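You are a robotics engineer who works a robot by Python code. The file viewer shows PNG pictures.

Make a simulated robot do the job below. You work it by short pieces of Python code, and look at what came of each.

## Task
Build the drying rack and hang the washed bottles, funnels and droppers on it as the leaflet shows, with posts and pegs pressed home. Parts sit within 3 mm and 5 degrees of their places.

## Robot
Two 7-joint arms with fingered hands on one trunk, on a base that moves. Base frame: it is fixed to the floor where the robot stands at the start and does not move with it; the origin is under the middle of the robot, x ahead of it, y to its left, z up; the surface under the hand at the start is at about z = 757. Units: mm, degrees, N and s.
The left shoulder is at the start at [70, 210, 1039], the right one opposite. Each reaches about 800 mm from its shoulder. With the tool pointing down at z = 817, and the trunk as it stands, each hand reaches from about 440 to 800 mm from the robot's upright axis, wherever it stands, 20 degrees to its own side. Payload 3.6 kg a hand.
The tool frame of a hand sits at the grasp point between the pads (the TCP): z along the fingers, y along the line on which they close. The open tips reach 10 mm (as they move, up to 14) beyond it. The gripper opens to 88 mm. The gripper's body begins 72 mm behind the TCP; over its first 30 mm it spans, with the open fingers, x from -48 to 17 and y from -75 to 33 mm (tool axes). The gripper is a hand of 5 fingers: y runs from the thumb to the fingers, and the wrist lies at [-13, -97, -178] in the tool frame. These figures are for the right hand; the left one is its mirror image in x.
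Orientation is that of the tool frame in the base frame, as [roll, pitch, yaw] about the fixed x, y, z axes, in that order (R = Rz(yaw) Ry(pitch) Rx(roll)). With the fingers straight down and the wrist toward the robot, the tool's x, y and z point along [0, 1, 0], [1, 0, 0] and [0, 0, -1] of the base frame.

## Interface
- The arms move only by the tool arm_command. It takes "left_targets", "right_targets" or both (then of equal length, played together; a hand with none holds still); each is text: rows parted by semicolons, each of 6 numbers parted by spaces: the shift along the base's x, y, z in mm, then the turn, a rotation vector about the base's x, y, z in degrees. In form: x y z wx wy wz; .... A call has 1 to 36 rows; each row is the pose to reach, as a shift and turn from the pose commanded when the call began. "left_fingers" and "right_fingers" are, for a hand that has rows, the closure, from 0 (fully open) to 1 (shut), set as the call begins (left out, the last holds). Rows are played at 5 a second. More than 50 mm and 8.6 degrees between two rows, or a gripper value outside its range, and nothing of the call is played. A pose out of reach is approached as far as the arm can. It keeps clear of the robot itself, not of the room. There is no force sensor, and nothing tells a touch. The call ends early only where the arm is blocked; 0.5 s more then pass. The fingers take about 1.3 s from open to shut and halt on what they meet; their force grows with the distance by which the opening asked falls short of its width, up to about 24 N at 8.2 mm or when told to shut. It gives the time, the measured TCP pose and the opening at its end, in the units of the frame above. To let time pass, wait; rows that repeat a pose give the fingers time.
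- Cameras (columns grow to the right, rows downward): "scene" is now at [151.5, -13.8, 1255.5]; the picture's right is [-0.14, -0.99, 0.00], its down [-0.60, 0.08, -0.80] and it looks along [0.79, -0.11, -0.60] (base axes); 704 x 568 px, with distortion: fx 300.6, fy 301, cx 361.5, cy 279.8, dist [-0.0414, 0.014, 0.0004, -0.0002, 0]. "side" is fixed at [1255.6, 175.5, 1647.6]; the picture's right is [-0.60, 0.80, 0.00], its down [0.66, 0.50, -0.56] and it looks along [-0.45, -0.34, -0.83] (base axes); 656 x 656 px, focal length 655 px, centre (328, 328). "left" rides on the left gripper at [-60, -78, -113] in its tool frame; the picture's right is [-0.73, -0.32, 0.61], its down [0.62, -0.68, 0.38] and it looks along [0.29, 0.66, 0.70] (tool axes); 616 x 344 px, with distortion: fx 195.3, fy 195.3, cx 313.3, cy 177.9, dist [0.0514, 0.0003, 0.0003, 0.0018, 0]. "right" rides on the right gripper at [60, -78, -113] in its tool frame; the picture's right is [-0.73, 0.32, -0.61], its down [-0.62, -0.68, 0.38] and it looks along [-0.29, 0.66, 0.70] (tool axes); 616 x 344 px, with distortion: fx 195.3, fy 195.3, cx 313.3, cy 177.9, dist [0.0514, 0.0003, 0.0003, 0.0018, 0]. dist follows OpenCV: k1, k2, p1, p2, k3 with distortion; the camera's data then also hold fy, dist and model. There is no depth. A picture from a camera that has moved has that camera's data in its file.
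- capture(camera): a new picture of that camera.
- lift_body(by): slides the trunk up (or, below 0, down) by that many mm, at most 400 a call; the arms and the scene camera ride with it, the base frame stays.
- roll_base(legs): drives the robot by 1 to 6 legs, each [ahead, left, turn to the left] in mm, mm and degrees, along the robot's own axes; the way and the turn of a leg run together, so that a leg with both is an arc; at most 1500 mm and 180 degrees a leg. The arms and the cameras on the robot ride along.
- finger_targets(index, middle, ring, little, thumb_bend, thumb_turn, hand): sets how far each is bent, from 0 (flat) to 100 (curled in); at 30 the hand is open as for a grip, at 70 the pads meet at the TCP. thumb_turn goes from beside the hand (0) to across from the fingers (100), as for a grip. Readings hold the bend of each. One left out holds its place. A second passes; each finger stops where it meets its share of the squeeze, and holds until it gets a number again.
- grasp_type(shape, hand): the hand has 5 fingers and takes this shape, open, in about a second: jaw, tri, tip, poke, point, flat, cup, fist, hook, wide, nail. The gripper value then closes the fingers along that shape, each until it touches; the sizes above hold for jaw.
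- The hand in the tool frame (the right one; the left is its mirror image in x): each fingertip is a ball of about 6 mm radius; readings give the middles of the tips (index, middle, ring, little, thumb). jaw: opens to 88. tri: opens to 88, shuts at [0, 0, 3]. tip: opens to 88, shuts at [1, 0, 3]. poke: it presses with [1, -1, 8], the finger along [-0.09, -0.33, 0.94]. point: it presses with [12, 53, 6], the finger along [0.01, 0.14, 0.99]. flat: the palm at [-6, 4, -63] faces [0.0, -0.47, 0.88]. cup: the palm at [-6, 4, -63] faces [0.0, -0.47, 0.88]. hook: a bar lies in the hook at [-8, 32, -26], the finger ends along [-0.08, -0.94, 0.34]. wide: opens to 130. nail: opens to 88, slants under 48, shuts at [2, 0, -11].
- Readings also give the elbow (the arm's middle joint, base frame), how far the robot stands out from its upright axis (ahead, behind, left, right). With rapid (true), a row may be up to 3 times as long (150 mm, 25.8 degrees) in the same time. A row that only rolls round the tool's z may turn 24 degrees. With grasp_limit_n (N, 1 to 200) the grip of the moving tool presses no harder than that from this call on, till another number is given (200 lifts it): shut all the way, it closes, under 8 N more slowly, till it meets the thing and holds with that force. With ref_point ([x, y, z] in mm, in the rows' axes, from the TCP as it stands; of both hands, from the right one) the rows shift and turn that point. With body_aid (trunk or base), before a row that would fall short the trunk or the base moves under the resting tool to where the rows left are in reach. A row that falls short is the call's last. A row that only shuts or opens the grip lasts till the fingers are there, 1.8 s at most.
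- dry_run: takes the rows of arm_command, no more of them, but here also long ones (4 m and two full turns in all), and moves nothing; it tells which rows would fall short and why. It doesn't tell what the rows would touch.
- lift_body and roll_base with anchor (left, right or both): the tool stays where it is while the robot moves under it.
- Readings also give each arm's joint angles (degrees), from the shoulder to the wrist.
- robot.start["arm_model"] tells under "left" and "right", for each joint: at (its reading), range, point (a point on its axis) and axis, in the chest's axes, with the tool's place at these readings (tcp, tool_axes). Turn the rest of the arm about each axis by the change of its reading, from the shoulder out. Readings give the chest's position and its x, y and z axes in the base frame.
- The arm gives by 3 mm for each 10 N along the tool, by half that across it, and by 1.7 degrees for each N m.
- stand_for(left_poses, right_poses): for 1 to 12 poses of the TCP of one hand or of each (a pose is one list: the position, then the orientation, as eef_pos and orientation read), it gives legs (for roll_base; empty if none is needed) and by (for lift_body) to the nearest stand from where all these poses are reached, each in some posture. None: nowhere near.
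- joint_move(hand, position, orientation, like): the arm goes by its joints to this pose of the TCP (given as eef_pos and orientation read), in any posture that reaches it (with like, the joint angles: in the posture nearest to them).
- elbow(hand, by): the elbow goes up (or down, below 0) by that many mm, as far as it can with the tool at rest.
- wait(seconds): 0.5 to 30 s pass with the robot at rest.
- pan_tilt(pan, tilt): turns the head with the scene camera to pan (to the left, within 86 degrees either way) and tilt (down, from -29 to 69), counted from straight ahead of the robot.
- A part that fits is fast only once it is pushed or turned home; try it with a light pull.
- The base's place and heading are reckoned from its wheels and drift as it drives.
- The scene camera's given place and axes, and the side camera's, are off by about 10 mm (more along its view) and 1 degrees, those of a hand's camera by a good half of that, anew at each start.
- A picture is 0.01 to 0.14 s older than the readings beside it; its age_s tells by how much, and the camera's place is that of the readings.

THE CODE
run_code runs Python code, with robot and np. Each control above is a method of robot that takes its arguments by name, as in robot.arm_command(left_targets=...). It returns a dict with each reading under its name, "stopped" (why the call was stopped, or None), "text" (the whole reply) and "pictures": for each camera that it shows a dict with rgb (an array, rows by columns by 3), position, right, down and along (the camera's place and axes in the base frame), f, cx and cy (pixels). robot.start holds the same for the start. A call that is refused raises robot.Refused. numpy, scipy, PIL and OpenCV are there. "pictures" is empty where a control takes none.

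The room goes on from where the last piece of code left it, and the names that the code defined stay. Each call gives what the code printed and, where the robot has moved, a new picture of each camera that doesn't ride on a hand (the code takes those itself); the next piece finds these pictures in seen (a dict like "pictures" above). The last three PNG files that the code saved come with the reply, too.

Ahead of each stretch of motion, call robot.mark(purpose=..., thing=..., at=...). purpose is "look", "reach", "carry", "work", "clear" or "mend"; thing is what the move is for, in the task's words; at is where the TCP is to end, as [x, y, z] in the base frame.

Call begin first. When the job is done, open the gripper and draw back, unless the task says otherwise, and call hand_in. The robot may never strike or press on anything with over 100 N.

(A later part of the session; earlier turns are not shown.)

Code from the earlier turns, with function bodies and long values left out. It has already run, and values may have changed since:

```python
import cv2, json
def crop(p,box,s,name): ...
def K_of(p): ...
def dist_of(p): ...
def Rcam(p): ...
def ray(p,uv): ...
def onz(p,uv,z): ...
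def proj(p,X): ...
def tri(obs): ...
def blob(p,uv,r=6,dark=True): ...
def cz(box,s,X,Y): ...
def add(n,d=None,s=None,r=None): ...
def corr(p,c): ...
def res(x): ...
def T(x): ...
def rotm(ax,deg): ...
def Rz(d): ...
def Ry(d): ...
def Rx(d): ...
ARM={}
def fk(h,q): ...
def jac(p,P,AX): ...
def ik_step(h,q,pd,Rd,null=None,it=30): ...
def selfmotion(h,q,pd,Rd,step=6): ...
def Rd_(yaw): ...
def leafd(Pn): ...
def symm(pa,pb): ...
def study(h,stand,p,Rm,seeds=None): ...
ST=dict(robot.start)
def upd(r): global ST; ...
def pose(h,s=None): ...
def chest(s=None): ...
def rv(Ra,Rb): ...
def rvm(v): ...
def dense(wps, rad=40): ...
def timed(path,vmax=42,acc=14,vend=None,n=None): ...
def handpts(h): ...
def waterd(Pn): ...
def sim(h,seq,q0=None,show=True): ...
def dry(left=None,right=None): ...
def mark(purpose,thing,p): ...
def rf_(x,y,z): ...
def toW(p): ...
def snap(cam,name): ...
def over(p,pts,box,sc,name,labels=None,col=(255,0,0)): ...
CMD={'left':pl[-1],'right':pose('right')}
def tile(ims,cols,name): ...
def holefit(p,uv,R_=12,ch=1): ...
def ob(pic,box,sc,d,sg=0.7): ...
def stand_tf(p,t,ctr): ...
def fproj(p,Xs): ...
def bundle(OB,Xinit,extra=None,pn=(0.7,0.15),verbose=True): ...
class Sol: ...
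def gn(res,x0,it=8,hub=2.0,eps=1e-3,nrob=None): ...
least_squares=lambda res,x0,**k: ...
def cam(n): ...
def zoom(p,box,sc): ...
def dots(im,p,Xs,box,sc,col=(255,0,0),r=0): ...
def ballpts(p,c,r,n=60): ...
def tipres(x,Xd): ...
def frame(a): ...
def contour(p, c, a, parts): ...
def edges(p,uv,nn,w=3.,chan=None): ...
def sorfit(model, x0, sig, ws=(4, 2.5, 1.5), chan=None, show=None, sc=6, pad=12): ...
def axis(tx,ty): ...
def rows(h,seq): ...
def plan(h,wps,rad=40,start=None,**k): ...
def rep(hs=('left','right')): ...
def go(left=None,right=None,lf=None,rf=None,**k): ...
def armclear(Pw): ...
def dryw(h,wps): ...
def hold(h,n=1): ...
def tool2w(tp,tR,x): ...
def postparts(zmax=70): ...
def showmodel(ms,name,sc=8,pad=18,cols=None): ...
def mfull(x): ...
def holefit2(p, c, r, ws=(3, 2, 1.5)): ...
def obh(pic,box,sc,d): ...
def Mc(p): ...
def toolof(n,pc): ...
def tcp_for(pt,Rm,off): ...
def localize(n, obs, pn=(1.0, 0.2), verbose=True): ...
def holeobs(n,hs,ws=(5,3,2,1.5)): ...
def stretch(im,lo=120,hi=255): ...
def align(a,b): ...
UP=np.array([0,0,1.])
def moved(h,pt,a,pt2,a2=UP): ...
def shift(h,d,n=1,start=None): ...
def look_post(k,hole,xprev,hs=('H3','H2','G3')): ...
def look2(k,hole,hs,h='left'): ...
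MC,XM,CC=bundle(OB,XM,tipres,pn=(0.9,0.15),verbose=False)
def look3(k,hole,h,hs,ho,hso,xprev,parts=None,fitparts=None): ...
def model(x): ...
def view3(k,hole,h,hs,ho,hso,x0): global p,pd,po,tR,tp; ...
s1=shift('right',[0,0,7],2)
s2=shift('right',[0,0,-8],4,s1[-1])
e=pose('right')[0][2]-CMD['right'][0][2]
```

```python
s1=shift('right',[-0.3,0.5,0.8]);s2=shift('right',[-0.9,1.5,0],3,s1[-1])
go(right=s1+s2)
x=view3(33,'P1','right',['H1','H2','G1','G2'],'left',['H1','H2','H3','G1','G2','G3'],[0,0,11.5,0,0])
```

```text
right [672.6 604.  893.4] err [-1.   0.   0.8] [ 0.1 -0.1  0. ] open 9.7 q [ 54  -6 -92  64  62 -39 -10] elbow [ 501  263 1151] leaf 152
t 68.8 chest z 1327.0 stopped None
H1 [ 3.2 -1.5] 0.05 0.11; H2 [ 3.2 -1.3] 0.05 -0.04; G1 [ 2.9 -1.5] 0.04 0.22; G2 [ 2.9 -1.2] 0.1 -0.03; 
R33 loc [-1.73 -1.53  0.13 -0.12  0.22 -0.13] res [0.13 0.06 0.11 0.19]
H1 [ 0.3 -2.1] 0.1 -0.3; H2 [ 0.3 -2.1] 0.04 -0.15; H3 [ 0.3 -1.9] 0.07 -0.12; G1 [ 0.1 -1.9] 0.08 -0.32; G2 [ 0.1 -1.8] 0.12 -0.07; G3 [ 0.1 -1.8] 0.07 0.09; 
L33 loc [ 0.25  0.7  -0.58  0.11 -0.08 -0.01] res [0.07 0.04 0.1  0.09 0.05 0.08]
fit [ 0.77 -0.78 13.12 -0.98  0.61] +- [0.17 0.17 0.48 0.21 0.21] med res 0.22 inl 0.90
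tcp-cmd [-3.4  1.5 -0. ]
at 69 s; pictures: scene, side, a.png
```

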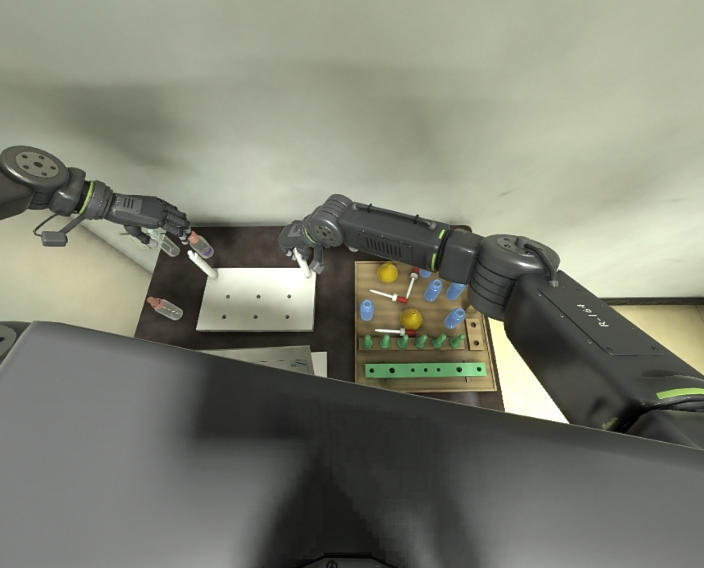

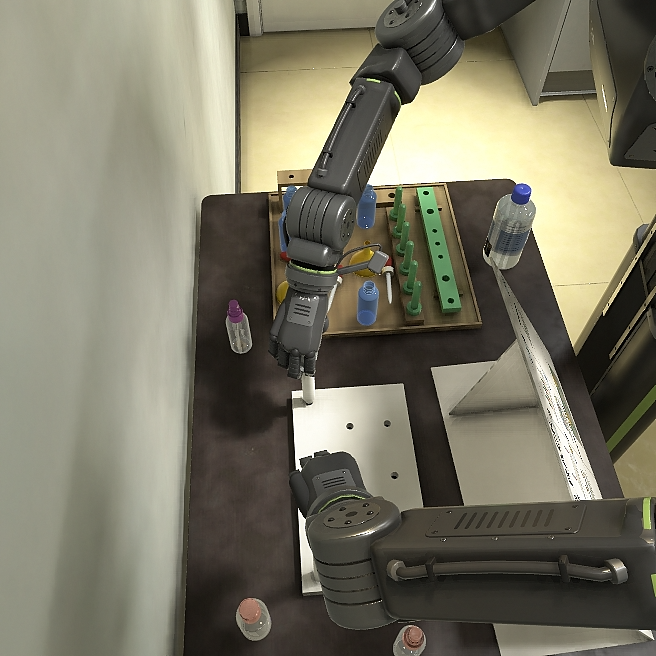

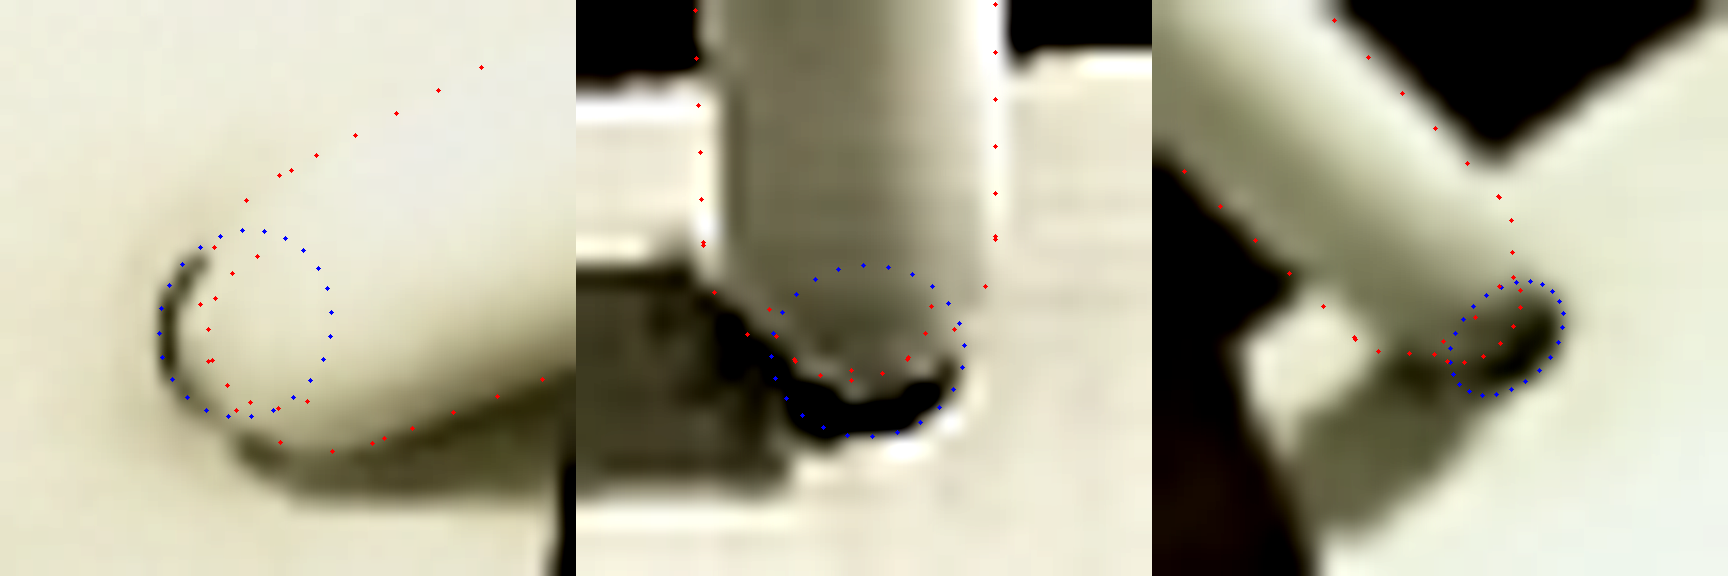

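```python
mark('work','post',CMD['right'][0]-[0,0,13])
go(right=shift('right',[-0.1,0.2,-7.5],4))
e=pose('right')[0][2]-CMD['right'][0][2]
if e<0.9:
    go(right=shift('right',[0,0,869.5-CMD['right'][0][2]],5),grasp_limit_n=16);print(ST['right_fingertips'])
x=view3(34,'P1','right',['H1','H2','G1','G2'],'left',['H1','H2','H3','G1','G2','G3'],[0,0,0,0,0])
```

```text
right [672.5 604.5 884. ] err [-1.   0.3 -1.1] [ 0.1 -0.1  0. ] open 9.7 q [ 54  -6 -92  62  62 -38 -11] elbow [ 495  266 1151] leaf 150
t 69.9 chest z 1327.0 stopped None
right [672.4 605.6 876.8] err [-1.2  1.4  7.3] [ 0.2 -0.3 -0.1] open 8.1 q [ 52  -8 -92  59  64 -37 -14] elbow [ 492  272 1142] leaf 144
t 71.3 chest z 1326.0 stopped None
[[5.4, 7.4, 2.8], [-10.4, 10.1, 2.3], [-23.3, 3.7, 0.7], [-35.3, 5.9, -9.9], [0.3, -12.1, 2.3]]
H1 [ 1.4 -0.4] 0.06 0.14; H2 [ 1.4 -0.4] 0.04 -0.11; G1 [ 1.3 -0.3] 0.09 0.23; G2 [ 1.4 -0.3] 0.14 -0.04; 
R34 loc [-0.71 -0.5  -0.25 -0.06  0.1  -0.03] res [0.06 0.05 0.   0.04]
H1 [ 0.8 -0.3] 0.08 -0.43; H2 [ 0.5 -0.4] 0.05 -0.17; H3 [ 0.5 -0.6] 0.05 -0.01; G1 [ 0.7 -0.4] 0.08 -0.19; G2 [ 0.5 -0.4] 0.06 -0.11; G3 [ 0.6 -0.5] 0.07 -0.0; 
L34 loc [ 0.09  0.13 -0.48 -0.01 -0.06 -0.01] res [0.07 0.04 0.1  0.04 0.06 0.03]
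fit [ 0.56 -0.11  0.4  -0.59  1.  ] +- [0.16 0.16 0.45 0.21 0.2 ] med res 0.13 inl 0.91
tcp-cmd [-2.3  1.8  7.1]
at 71 s; pictures: scene, side, a.png
```

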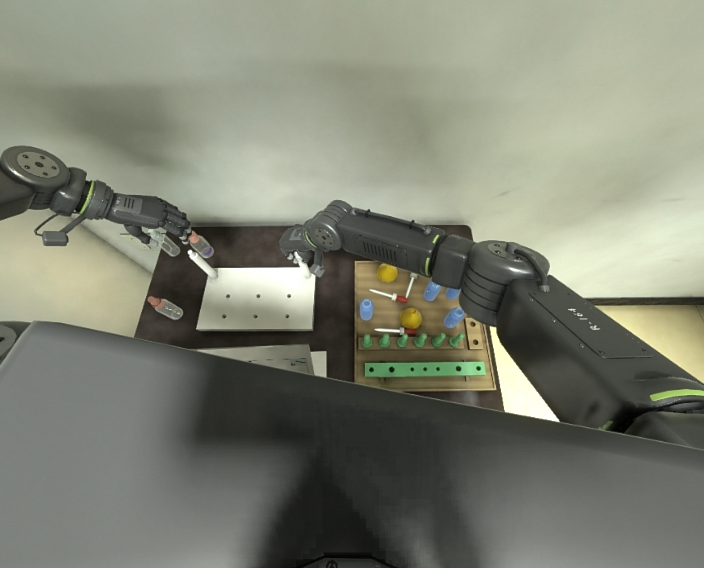

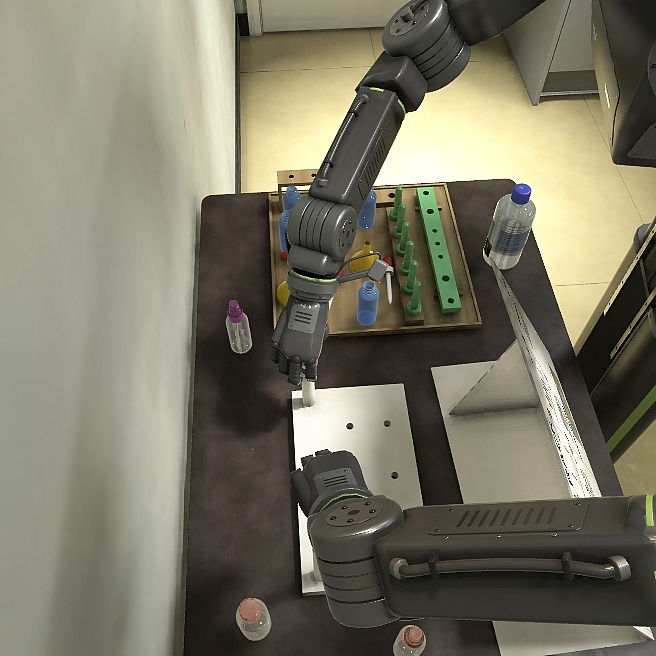

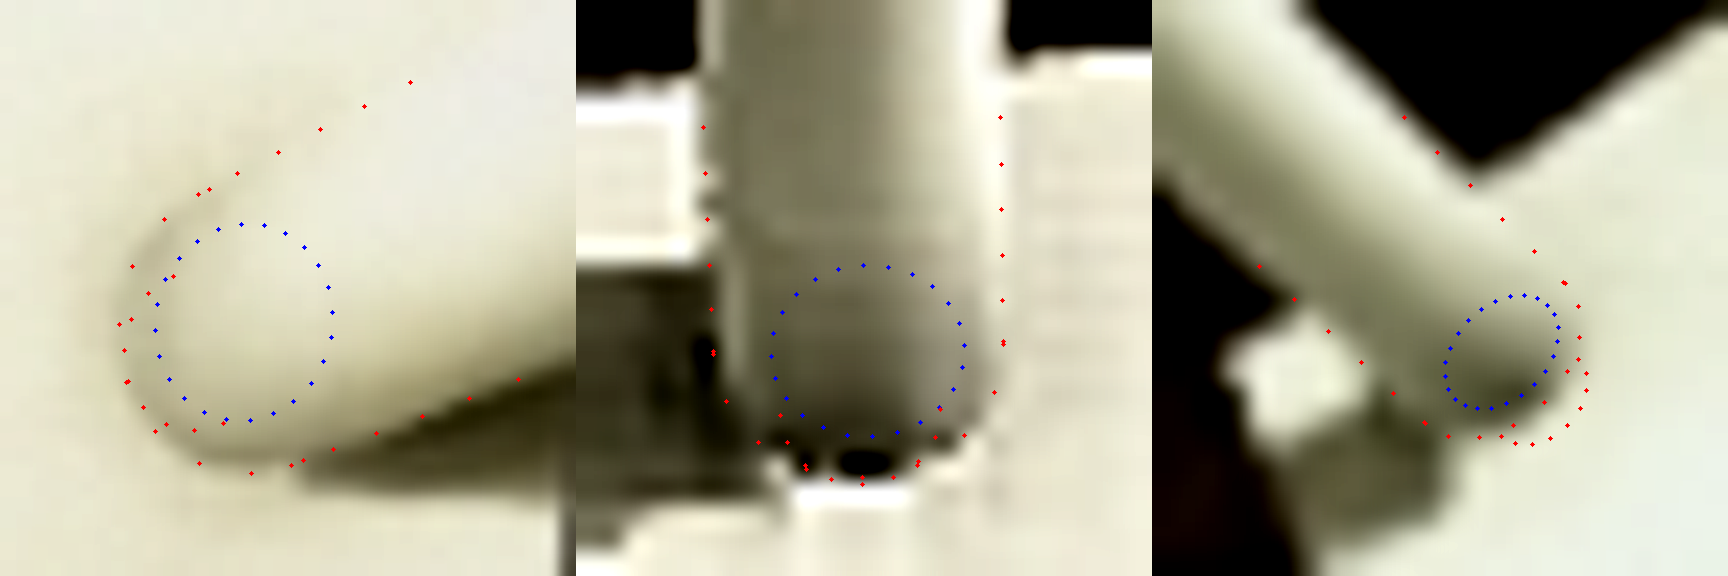

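```python
go(right=shift('right',[0,0,884.5-CMD['right'][0][2]],5),grasp_limit_n=12);print(ST['right_fingertips'])
x=view3(35,'P1','right',['H1','H2','G1','G2'],'left',['H1','H2','H3','G1','G2','G3'],[0,0,0,0,0])
```

```text
right [673.  604.1 880.2] err [-0.5 -0.1 -4.3] [-0.2  0.1 -0.1] open 7.7 q [ 53  -6 -92  62  62 -38 -12] elbow [ 494  266 1145] leaf 148
t 72.6 chest z 1327.0 stopped None
[[5.6, 8.0, 3.4], [-8.5, 10.9, 3.5], [-23.3, 3.7, 0.7], [-35.3, 5.9, -9.9], [0.3, -12.1, 2.3]]
H1 [ 0.1 -1.1] 0.05 0.15; H2 [ 0.1 -1. ] 0.07 -0.11; G1 [-0.1 -1.1] 0.06 0.23; G2 [-0.  -0.7] 0.13 0.01; 
R35 loc [-0.25 -0.65  0.88 -0.07 -0.02  0.01] res [0.06 0.04 0.09 0.11]
H1 [ 0.7 -1.8] 0.05 -0.31; H2 [ 0.8 -1.6] 0.03 -0.17; H3 [ 0.6 -1.4] 0.06 -0.11; G1 [ 0.5 -1.7] 0.11 -0.27; G2 [ 0.4 -1.5] 0.08 -0.14; G3 [ 0.4 -1.3] 0.07 0.12; 
L35 loc [ 0.44  0.39 -0.12  0.08 -0.11 -0.02] res [0.02 0.11 0.06 0.04 0.04 0.06]
fit [ 0.51 -0.09  0.08 -0.1   0.5 ] +- [0.16 0.17 0.46 0.21 0.21] med res 0.17 inl 0.92
tcp-cmd [-0.5  1.  -4.7]
at 73 s; pictures: scene, side, a.png
```

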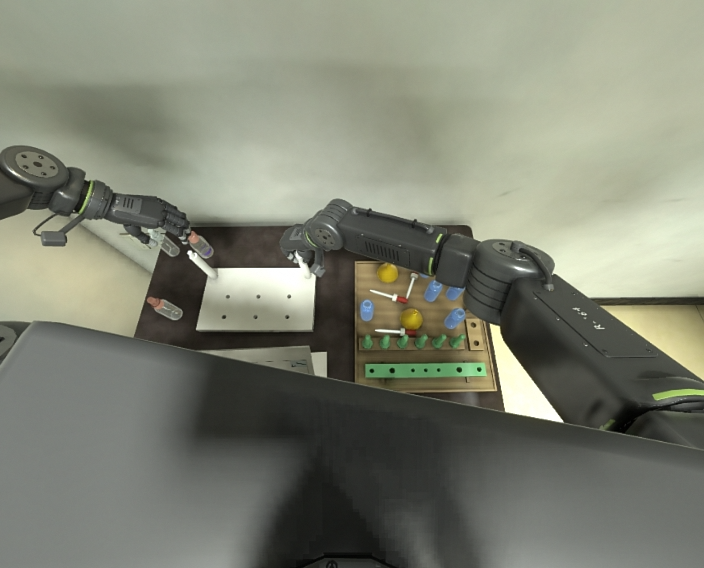

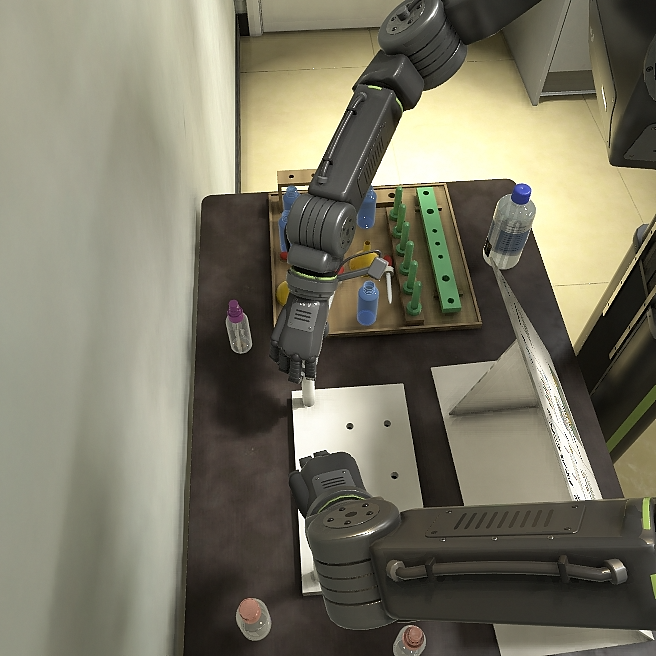

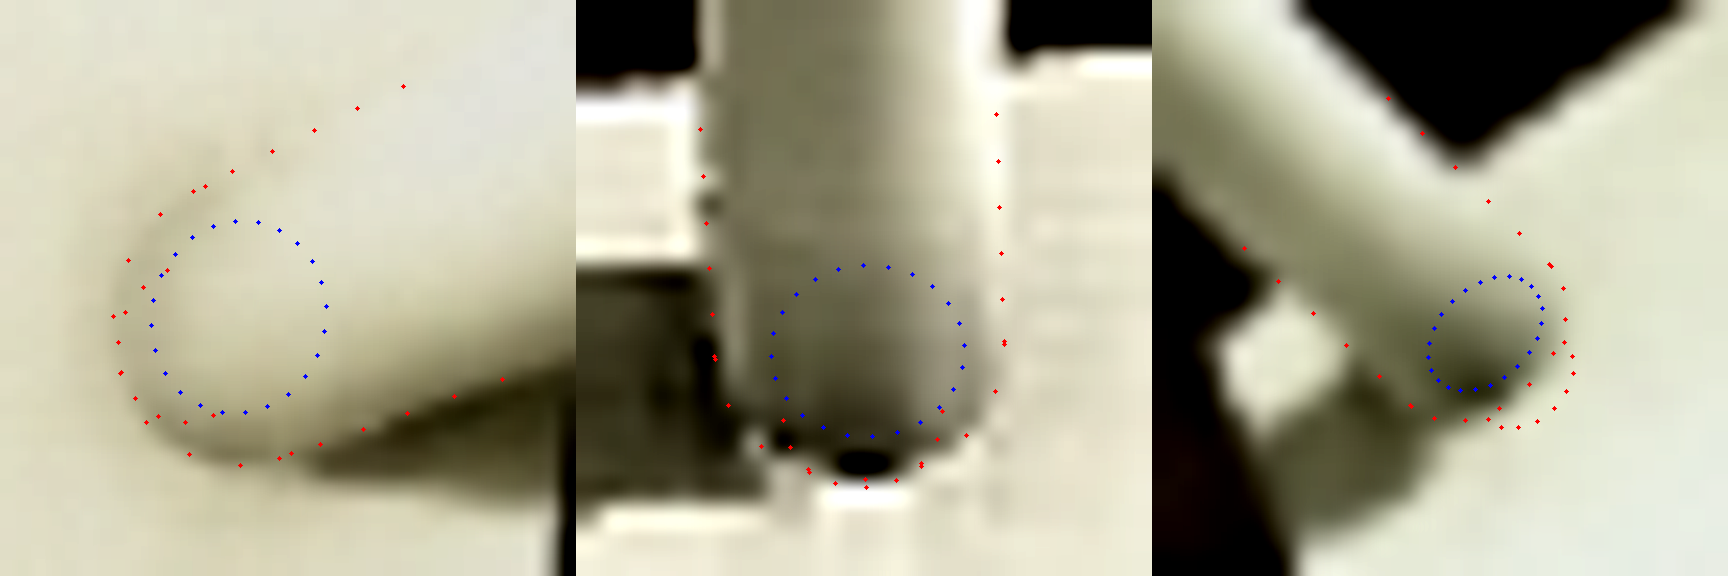

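```python
p23=localize('R23',holeobs('R23',['r1','r2','r3','r4']),verbose=False)
GR=[-0.5,1,-0.5]
cs=[CC['R22'],p23,CC['L9'],CC['L5'],CC['L3']]
def pegp(x): return [('s',x[3]+14,x[2],x[5]-8,x[2],8),('c',x[4],x[6],-80,80,9),('c',x[3],x[6],100,125,2),('c',x[3],x[6],-125,-100,2),('c',x[5]-x[2],x[2]*1.0,180,180,1)]
def model(x):
    o=[]
    for q in cs:
        c=np.r_[x[:2],0];top=np.r_[x[:2],x[5]-x[2]];d=top-q['position'];d/=np.linalg.norm(d);
        o.append((q,c,UP,pegp(x)[:4]));o.append((q,top,d+np.array([0,0,-1e-3]),[('c',0,x[2],0,345,16)]))
    return o
def model(x): return [(q,np.r_[x[:2],0],UP,pegp(x)[:4]) for q in cs]
x,_=sorfit(model,[497,235,6,786,780,856,11],[2,2,1,3,3,.01,2],show='a.png',sc=7,pad=14,ws=(3,2,1.5),chan=GR)
PEG={}
for i in range(1,7):
    cs=[CC['R22'],CC['L9'],CC['L3'],CC['R0'],CC['D0']]
    def model(y): return [(q,np.r_[y[:2],0],UP,pegp(x)[:2]) for q in cs]
    PEG[i]=sorfit(model,XM['k%d'%i][:2],[2,2],ws=(2,1.5),chan=GR)[0]
print(XM['k1'])
```

```text
r1 [ 0.2 -2.1] 0.06 0.06; r2 [ 0.3 -2.3] 0.03 -0.06; r3 [ 0.4 -2.6] 0.04 -0.42; r4 [ 0.4 -2.7] 0.06 -0.38; 
fit [497.06 235.81   5.97 791.01 785.06 856.    11.7 ] +- [0.06 0.08 0.06 0.57 0.47 0.01 0.09] med res 0.11 inl 0.92
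fit [497.06 235.81] +- [0.07 0.08] med res 0.13 inl 0.90
fit [496.62 277.88] +- [0.07 0.1 ] med res 0.13 inl 0.89
fit [496.11 319.67] +- [0.07 0.11] med res 0.21 inl 0.78
fit [495.71 361.74] +- [0.07 0.11] med res 0.20 inl 0.87
fit [495.51 403.64] +- [0.08 0.1 ] med res 0.14 inl 0.86
fit [494.96 445.69] +- [0.08 0.09] med res 0.14 inl 0.86
[497.1 235.1 847.8]
at 73 s; pictures: a.png
```

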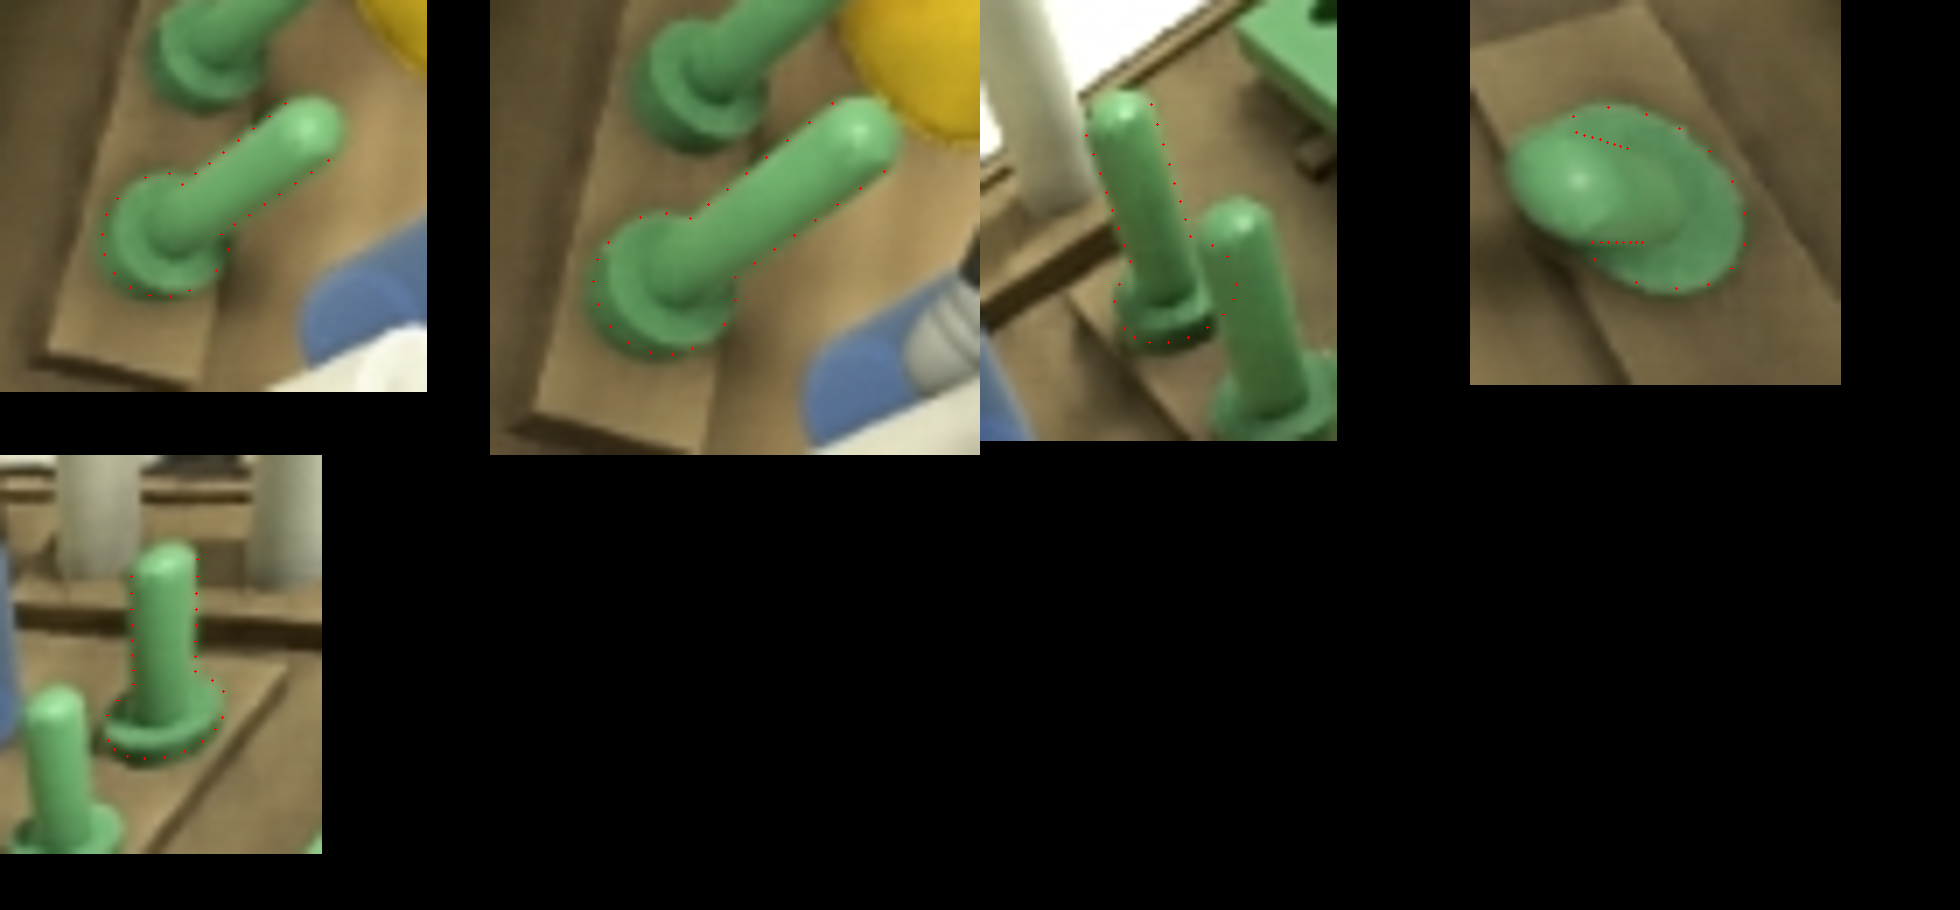

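```python
def ratio(p,a=1,b=0,k=150):
    f=p['rgb'].astype(np.float32)+12;g=np.log(f[:,:,a]/f[:,:,b])*k;return dict(p,rgb=np.clip(128+np.repeat(g[:,:,None],3,2)/1.0,0,255).astype(np.uint8))
cs0=[CC['R22'],p23,CC['L9'],CC['L5'],CC['L3']];cs=[ratio(q) for q in cs0]
def pegp(x): return [('s',x[3]+14,x[2],x[5]-8,x[2],8),('c',x[4],x[6],-80,80,11),('c',x[3],x[6],100,125,3),('c',x[3],x[6],-125,-100,3)]
def model(x): return [(q,np.r_[x[:2],0],UP,pegp(x)) for q in cs]
x,_=sorfit(model,[497,235.7,6,788,780,854,12],[2,2,1,3,3,.01,2],ws=(2,1.5))
cs=cs0[:4];showmodel([(q,np.r_[x[:2],0],UP,pegp(x)+[('c',x[3],x[6],-90,90,9),('c',848,6,90,270,7),('c',852.2,4.2,120,240,5)]) for q in cs],'a.png',sc=8,pad=6)
```

```text
fit [496.98 235.83   6.22 790.64 783.32 854.    11.92] +- [0.05 0.06 0.05 0.46 0.28 0.01 0.08] med res 0.29 inl 0.81
at 73 s; pictures: a.png
```

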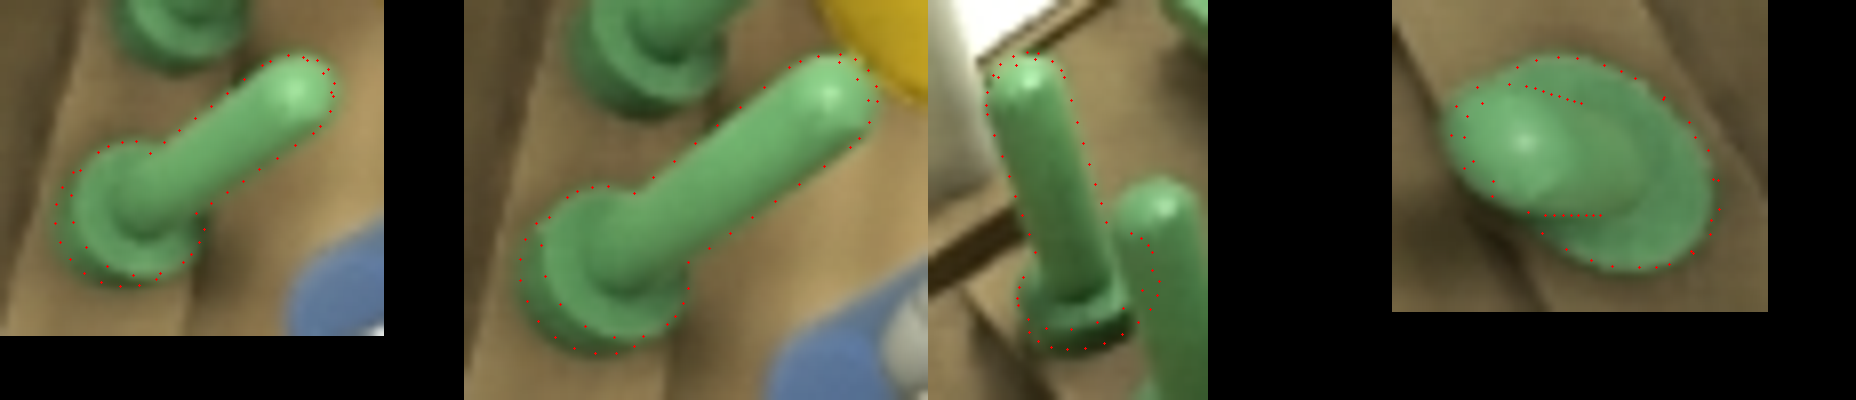

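```python
ARM['left']['lo'][1]=-7;ARM['right']['lo'][1]=-8
OFF={'left':np.array([0.8,0.8,-0.8]),'right':np.array([-1.0,0.8,-0.8])}
Rk=Rd_(10);tg=tcp_for(np.r_[PEG[1],830],Rk,(-1.5,0,0))-OFF['right']
p0,R0_=CMD['right'];mark('clear','post',p0+[0,0,60])
s0=shift('right',[0,0,-3])*2
seq=s0+plan('right',[(p0+[0,0,75],R0_),(tg+[20,60,110],Rd_(20)),(tg+[0,0,70],Rk),(tg,Rk)],start=s0[-1],rad=[25,60,25],vend=(14,25))
sim('right',seq);mark('reach','peg',tg)
go(right=seq,rf=0.6,grasp_limit_n=7);print(ST['right_fingertips'])
K=[40]
def nm(c): K[0]+=1;return c[0].upper()+str(K[0])
def peg_pre(h,xy,show='a.png'):
    n=nm(h);snap(h,n);p=cam(n);tp,tR=p['tool']
    def model(y): return [(p,np.r_[y[:2],0],UP,[('s',803,6,818,6,6),('s',838,6,848,6,4),('c',789.5,12,-100,100,14)])]
    y,_=sorfit(model,xy,[3,3],ws=(4,2.5,1.5));t=tR.T@(np.r_[y,tp[2]]-tp);print('peg in tool',t,'reading offset',y-xy)
    showmodel(model(y),show,sc=7,pad=22);return t,n
t,n=peg_pre('right',PEG[1])
```

```text
right n 19 fails [] clear arm/hand/water/wall [147.  93.  61. 133.] q [ 22.  59. -84. 118. -10. -46.  76.] elbow [ 272.   -5. 1161.]
right [495.4 237.6 831.2] err [-2.4  1.1  0.4] [-0.1 -0.  -0.1] open 35.5 q [ 22  59 -84 119 -10 -47  76] elbow [ 270   -7 1156] leaf 265
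t 76.9 chest z 1326.0 stopped None
[[4.5, 22.9, 3.9], [-8.8, 23.5, 2.4], [-22.7, 24.1, 0.9], [-35.4, 24.6, -9.8], [0.1, -25.0, 2.5]]
fit [496.25 234.9 ] +- [0.14 0.09] med res 0.36 inl 0.79
peg in tool [-2.8  0.4  0. ] reading offset [-0.8 -0.9]
at 78 s; pictures: scene, side, a.png
```

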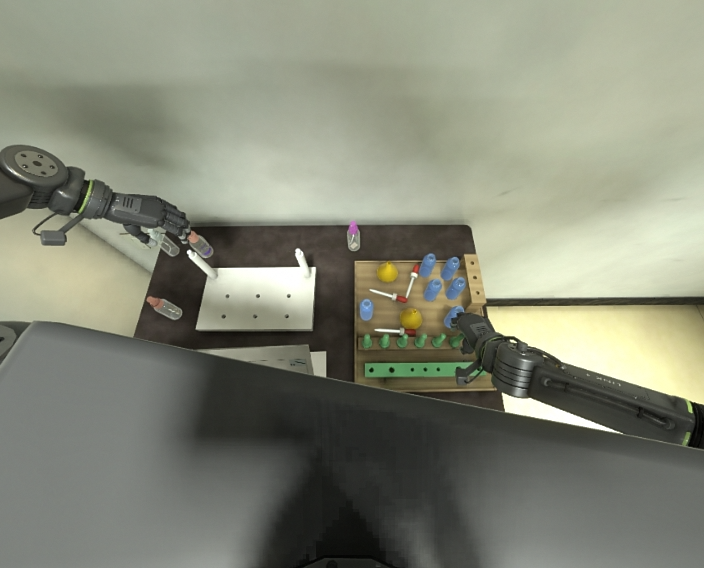

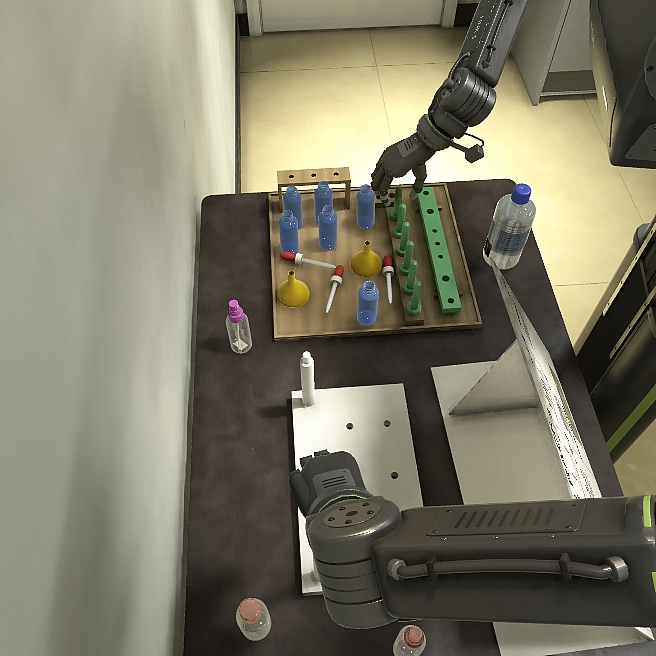

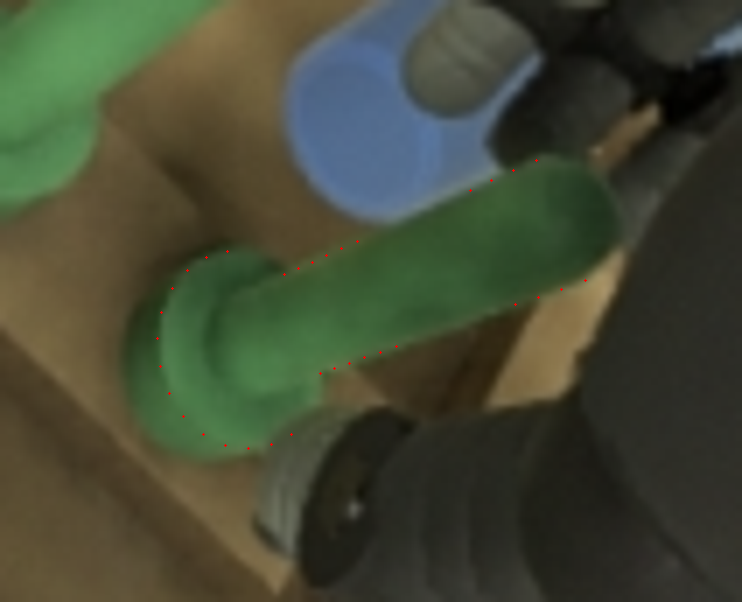

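```python
go(right=shift('right',Rk@np.array([-0.8,0,0])),rf=1.0,grasp_limit_n=7);print(ST['right_fingertips'])
def pegparts(lo=20,hi=68): return [('s',lo,6,hi,6,10),('c',0,12,-80,80,12),('c',8.5,12,-100,100,12)]
def peg_in(h,x0,sig=(3,3,1,3,3),show='a.png',n=None):
    if n is None: n=nm(h);snap(h,n)
    p=cam(n);tp,tR=p['tool']
    def model(x):
        c,a=tool2w(tp,tR,x);return [(p,c,a,[('s',22,6,38,6,6),('s',58,6,68,6,4),('c',0,12,-70,70,10),('c',8.5,12,-100,100,12)])]
    x,_=sorfit(model,x0,sig,ws=(4,2.5,1.5));showmodel(model(x),show,sc=7,pad=22);return x
xk=peg_in('right',[-2,0,49.5,0,0])
```

```text
right [497.7 236.2 830.5] err [-0.2  0.5 -0.3] [-0.1 -0.  -0.1] open 5.3 q [ 22  59 -84 118 -10 -47  76] elbow [ 271  -10 1157] leaf 267
t 82.2 chest z 1326.0 stopped None
[[5.1, 6.6, 3.4], [-8.1, 7.0, 3.3], [-22.8, 1.2, 0.0], [-36.0, 3.2, -9.5], [-0.1, -9.8, 1.4]]
fit [-1.82 -1.48 48.48 -0.17  1.23] +- [0.31 0.37 0.81 0.71 0.89] med res 0.42 inl 0.71
at 83 s; pictures: scene, side, a.png
```

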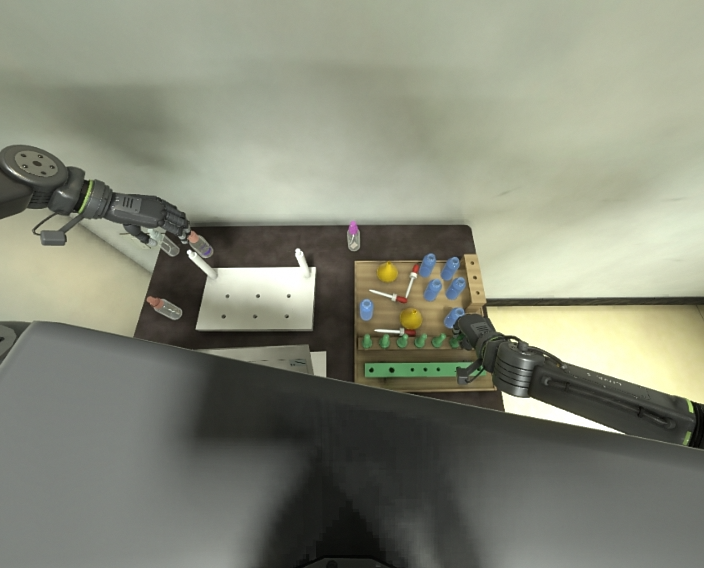

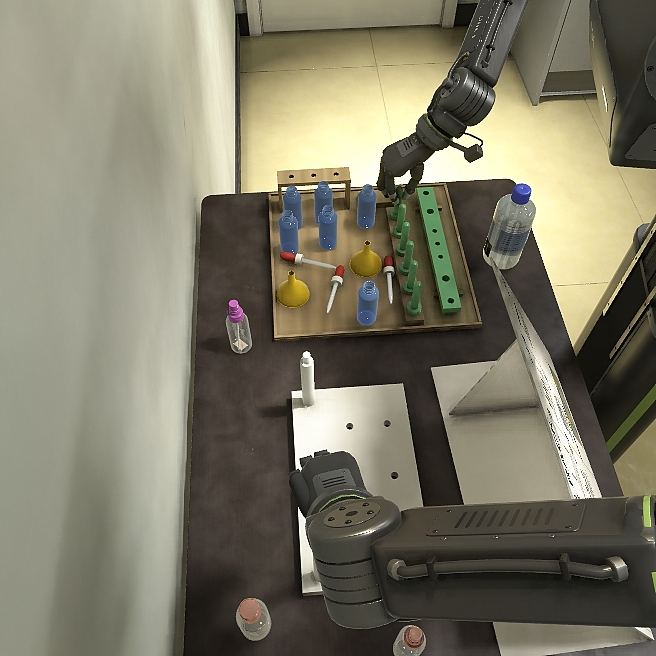

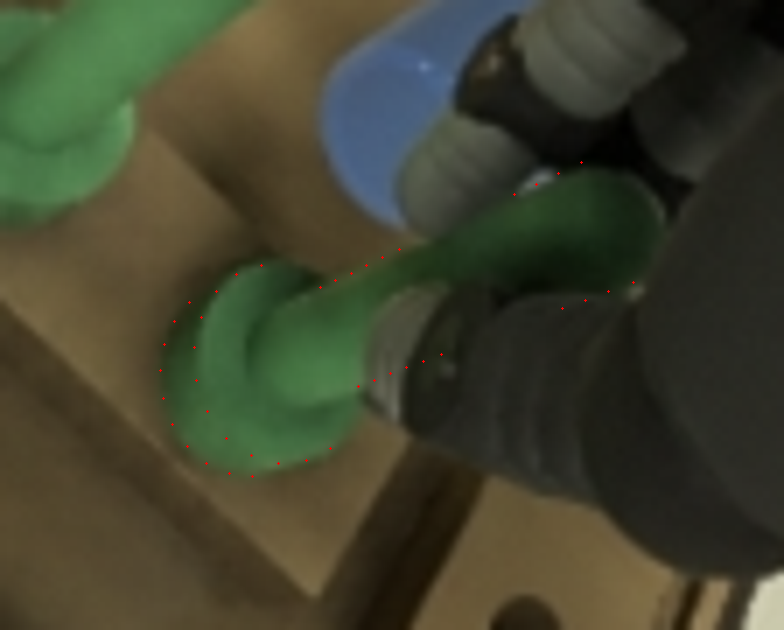

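```python
def peg_carry(h,hole,Rp,xk,vias,rad,zup=100,gap=14):
    hov=tcp_for(XM[hole]+[0,0,gap],Rp,xk[:3])-OFF[h];mark('carry','peg',hov-[0,0,gap])
    p0,R0_=CMD[h];seq=[(p0+[0,0,2],R0_),(p0+[0,0,7],R0_),(p0+[0,0,17],R0_)]
    seq+=plan(h,[(p0+[0,0,zup],R0_)]+vias+[(hov+[0,0,zup-gap],Rp),(hov,Rp)],start=seq[-1],rad=rad,vend=(8,10))
    sim(h,seq);return seq
PD=np.array([0.02,0.07,0,0.01,0,0])
def peg_look(h,hole,hs,ho=None,hso=None,x0=(0,0,14,0,0),side=True,scene=False,zs=3):
    n=nm(h);snap(h,n);p=localize(n,holeobs(n,hs),verbose=False);tp,tR=toolof(n,p);vs=[(p,[('s',22,6,34,6,5),('c',0,12,-80,80,14),('c',8.5,12,85,125,3),('c',8.5,12,-125,-85,3)])]
    oth=[('s',18,6,36,6,5),('c',0,12,-85,85,14),('c',8.5,12,95,125,3),('c',8.5,12,-125,-95,3)]
    if ho: no=nm(ho);snap(ho,no);vs.append((localize(no,holeobs(no,hso),verbose=False),oth))
    if side: nd=nm('D');snap('side',nd);vs.append((corr(cam(nd),PD),oth))
    if scene: ns=nm('S');snap('scene',ns);vs.append((localize(ns,holeobs(ns,scene,ws=(2,1.5)),verbose=False),oth))
    tips=np.array(ST[h+'_fingertips']);print(tips[[0,1,4]].tolist())
    def model(x): return [(q,XM[hole]+x[:3],axis(x[3],x[4]),parts) for q,parts in vs]
    x,_=sorfit(model,x0,[4,4,zs,2,2],ws=(5,3,2,1.5));c=XM[hole]+x[:3];a=axis(x[3],x[4]);a/=np.linalg.norm(a)
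    print('collar in tool',tR.T@(c-tp),'axis at tips',tR.T@(c+a*((tp-c)@a-2.5)-tp),'tcp-cmd',tp-CMD[h][0],'pin tip',x[:3]-9*a)
    ims=[]
    for q,parts in vs:
        dd=np.linalg.norm(c-q['position']);r_=int(34*q['f']/dd*(1.25 if q is p else 1));sc=600//(2*r_)
        uv=fproj(q,c+[0,0,12])[0].round().astype(int);box=(uv[0]-r_,uv[1]-r_,uv[0]+r_,uv[1]+r_);im=zoom(q,box,sc)
        for cc,aa,pp,col in((XM[hole],UP,[('c',0,5,0,345,16)],(0,0,255)),(c,a,parts+[('c',68,6,90,270,9)],(255,0,0))):
            for u in contour(q,cc,aa,pp)[0]: cv2.circle(im,tuple(int(round(v)) for v in (u-box[:2]+.5)*sc-.5),2,col,-1)
        ims.append(im)
    tile(ims,3,'a.png');return c,a
seq=peg_carry('right','G1',Rd_(95),xk,[((570,470,932),Rd_(70))],[30,80,25])
go(right=seq)
c,a=peg_look('right','G1',['H1','H2','G2','G3'],'left',['H1','H2','H3','G2','G3'])
```

```text
right n 23 fails [19, 20, 21, 22] clear arm/hand/water/wall [ 85.  45.  62. 209.] q [  49.   -8. -100.   62.   74.  -40.  -33.] elbow [ 476.  280. 1124.]
right [560.  648.7 841.1] err [-1.6  1.8 -2.5] [-0.   0.1  0. ] open 3.3 q [ 44 -11 -94  62  69 -43 -37] elbow [ 466  301 1116] leaf 71
t 89.0 chest z 1327.0 stopped None
H1 [ 2.3 -0.8] 0.13 0.07; H2 [-3.2  2.9] 0.49 1.27; G2 [ 1.9 -0.1] 0.16 -0.12; G3 [1.8 0.2] 0.06 -0.26; 
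H1 [ 1.3 -0.4] 0.14 -0.33; H2 [ 1.  -0.5] 0.1 -0.21; H3 [ 1.  -0.4] 0.09 -0.1; G2 [ 0.9 -0.3] 0.12 -0.03; G3 [ 1.  -0.3] 0.07 0.08; 
[[6.0, 5.5, 2.7], [-9.6, 7.1, 3.1], [-0.1, -9.8, 1.4]]
fit [-0.84  1.34 11.73  1.48  2.64] +- [0.11 0.14 0.19 0.49 0.87] med res 0.53 inl 0.57
collar in tool [-2.9 -2.3 48.2] axis at tips [-4.1 -0.2  2.6] tcp-cmd [-2.8  2.8 -3.4] pin tip [-1.1  0.9  2.7]
at 89 s; pictures: scene, side, a.png
```

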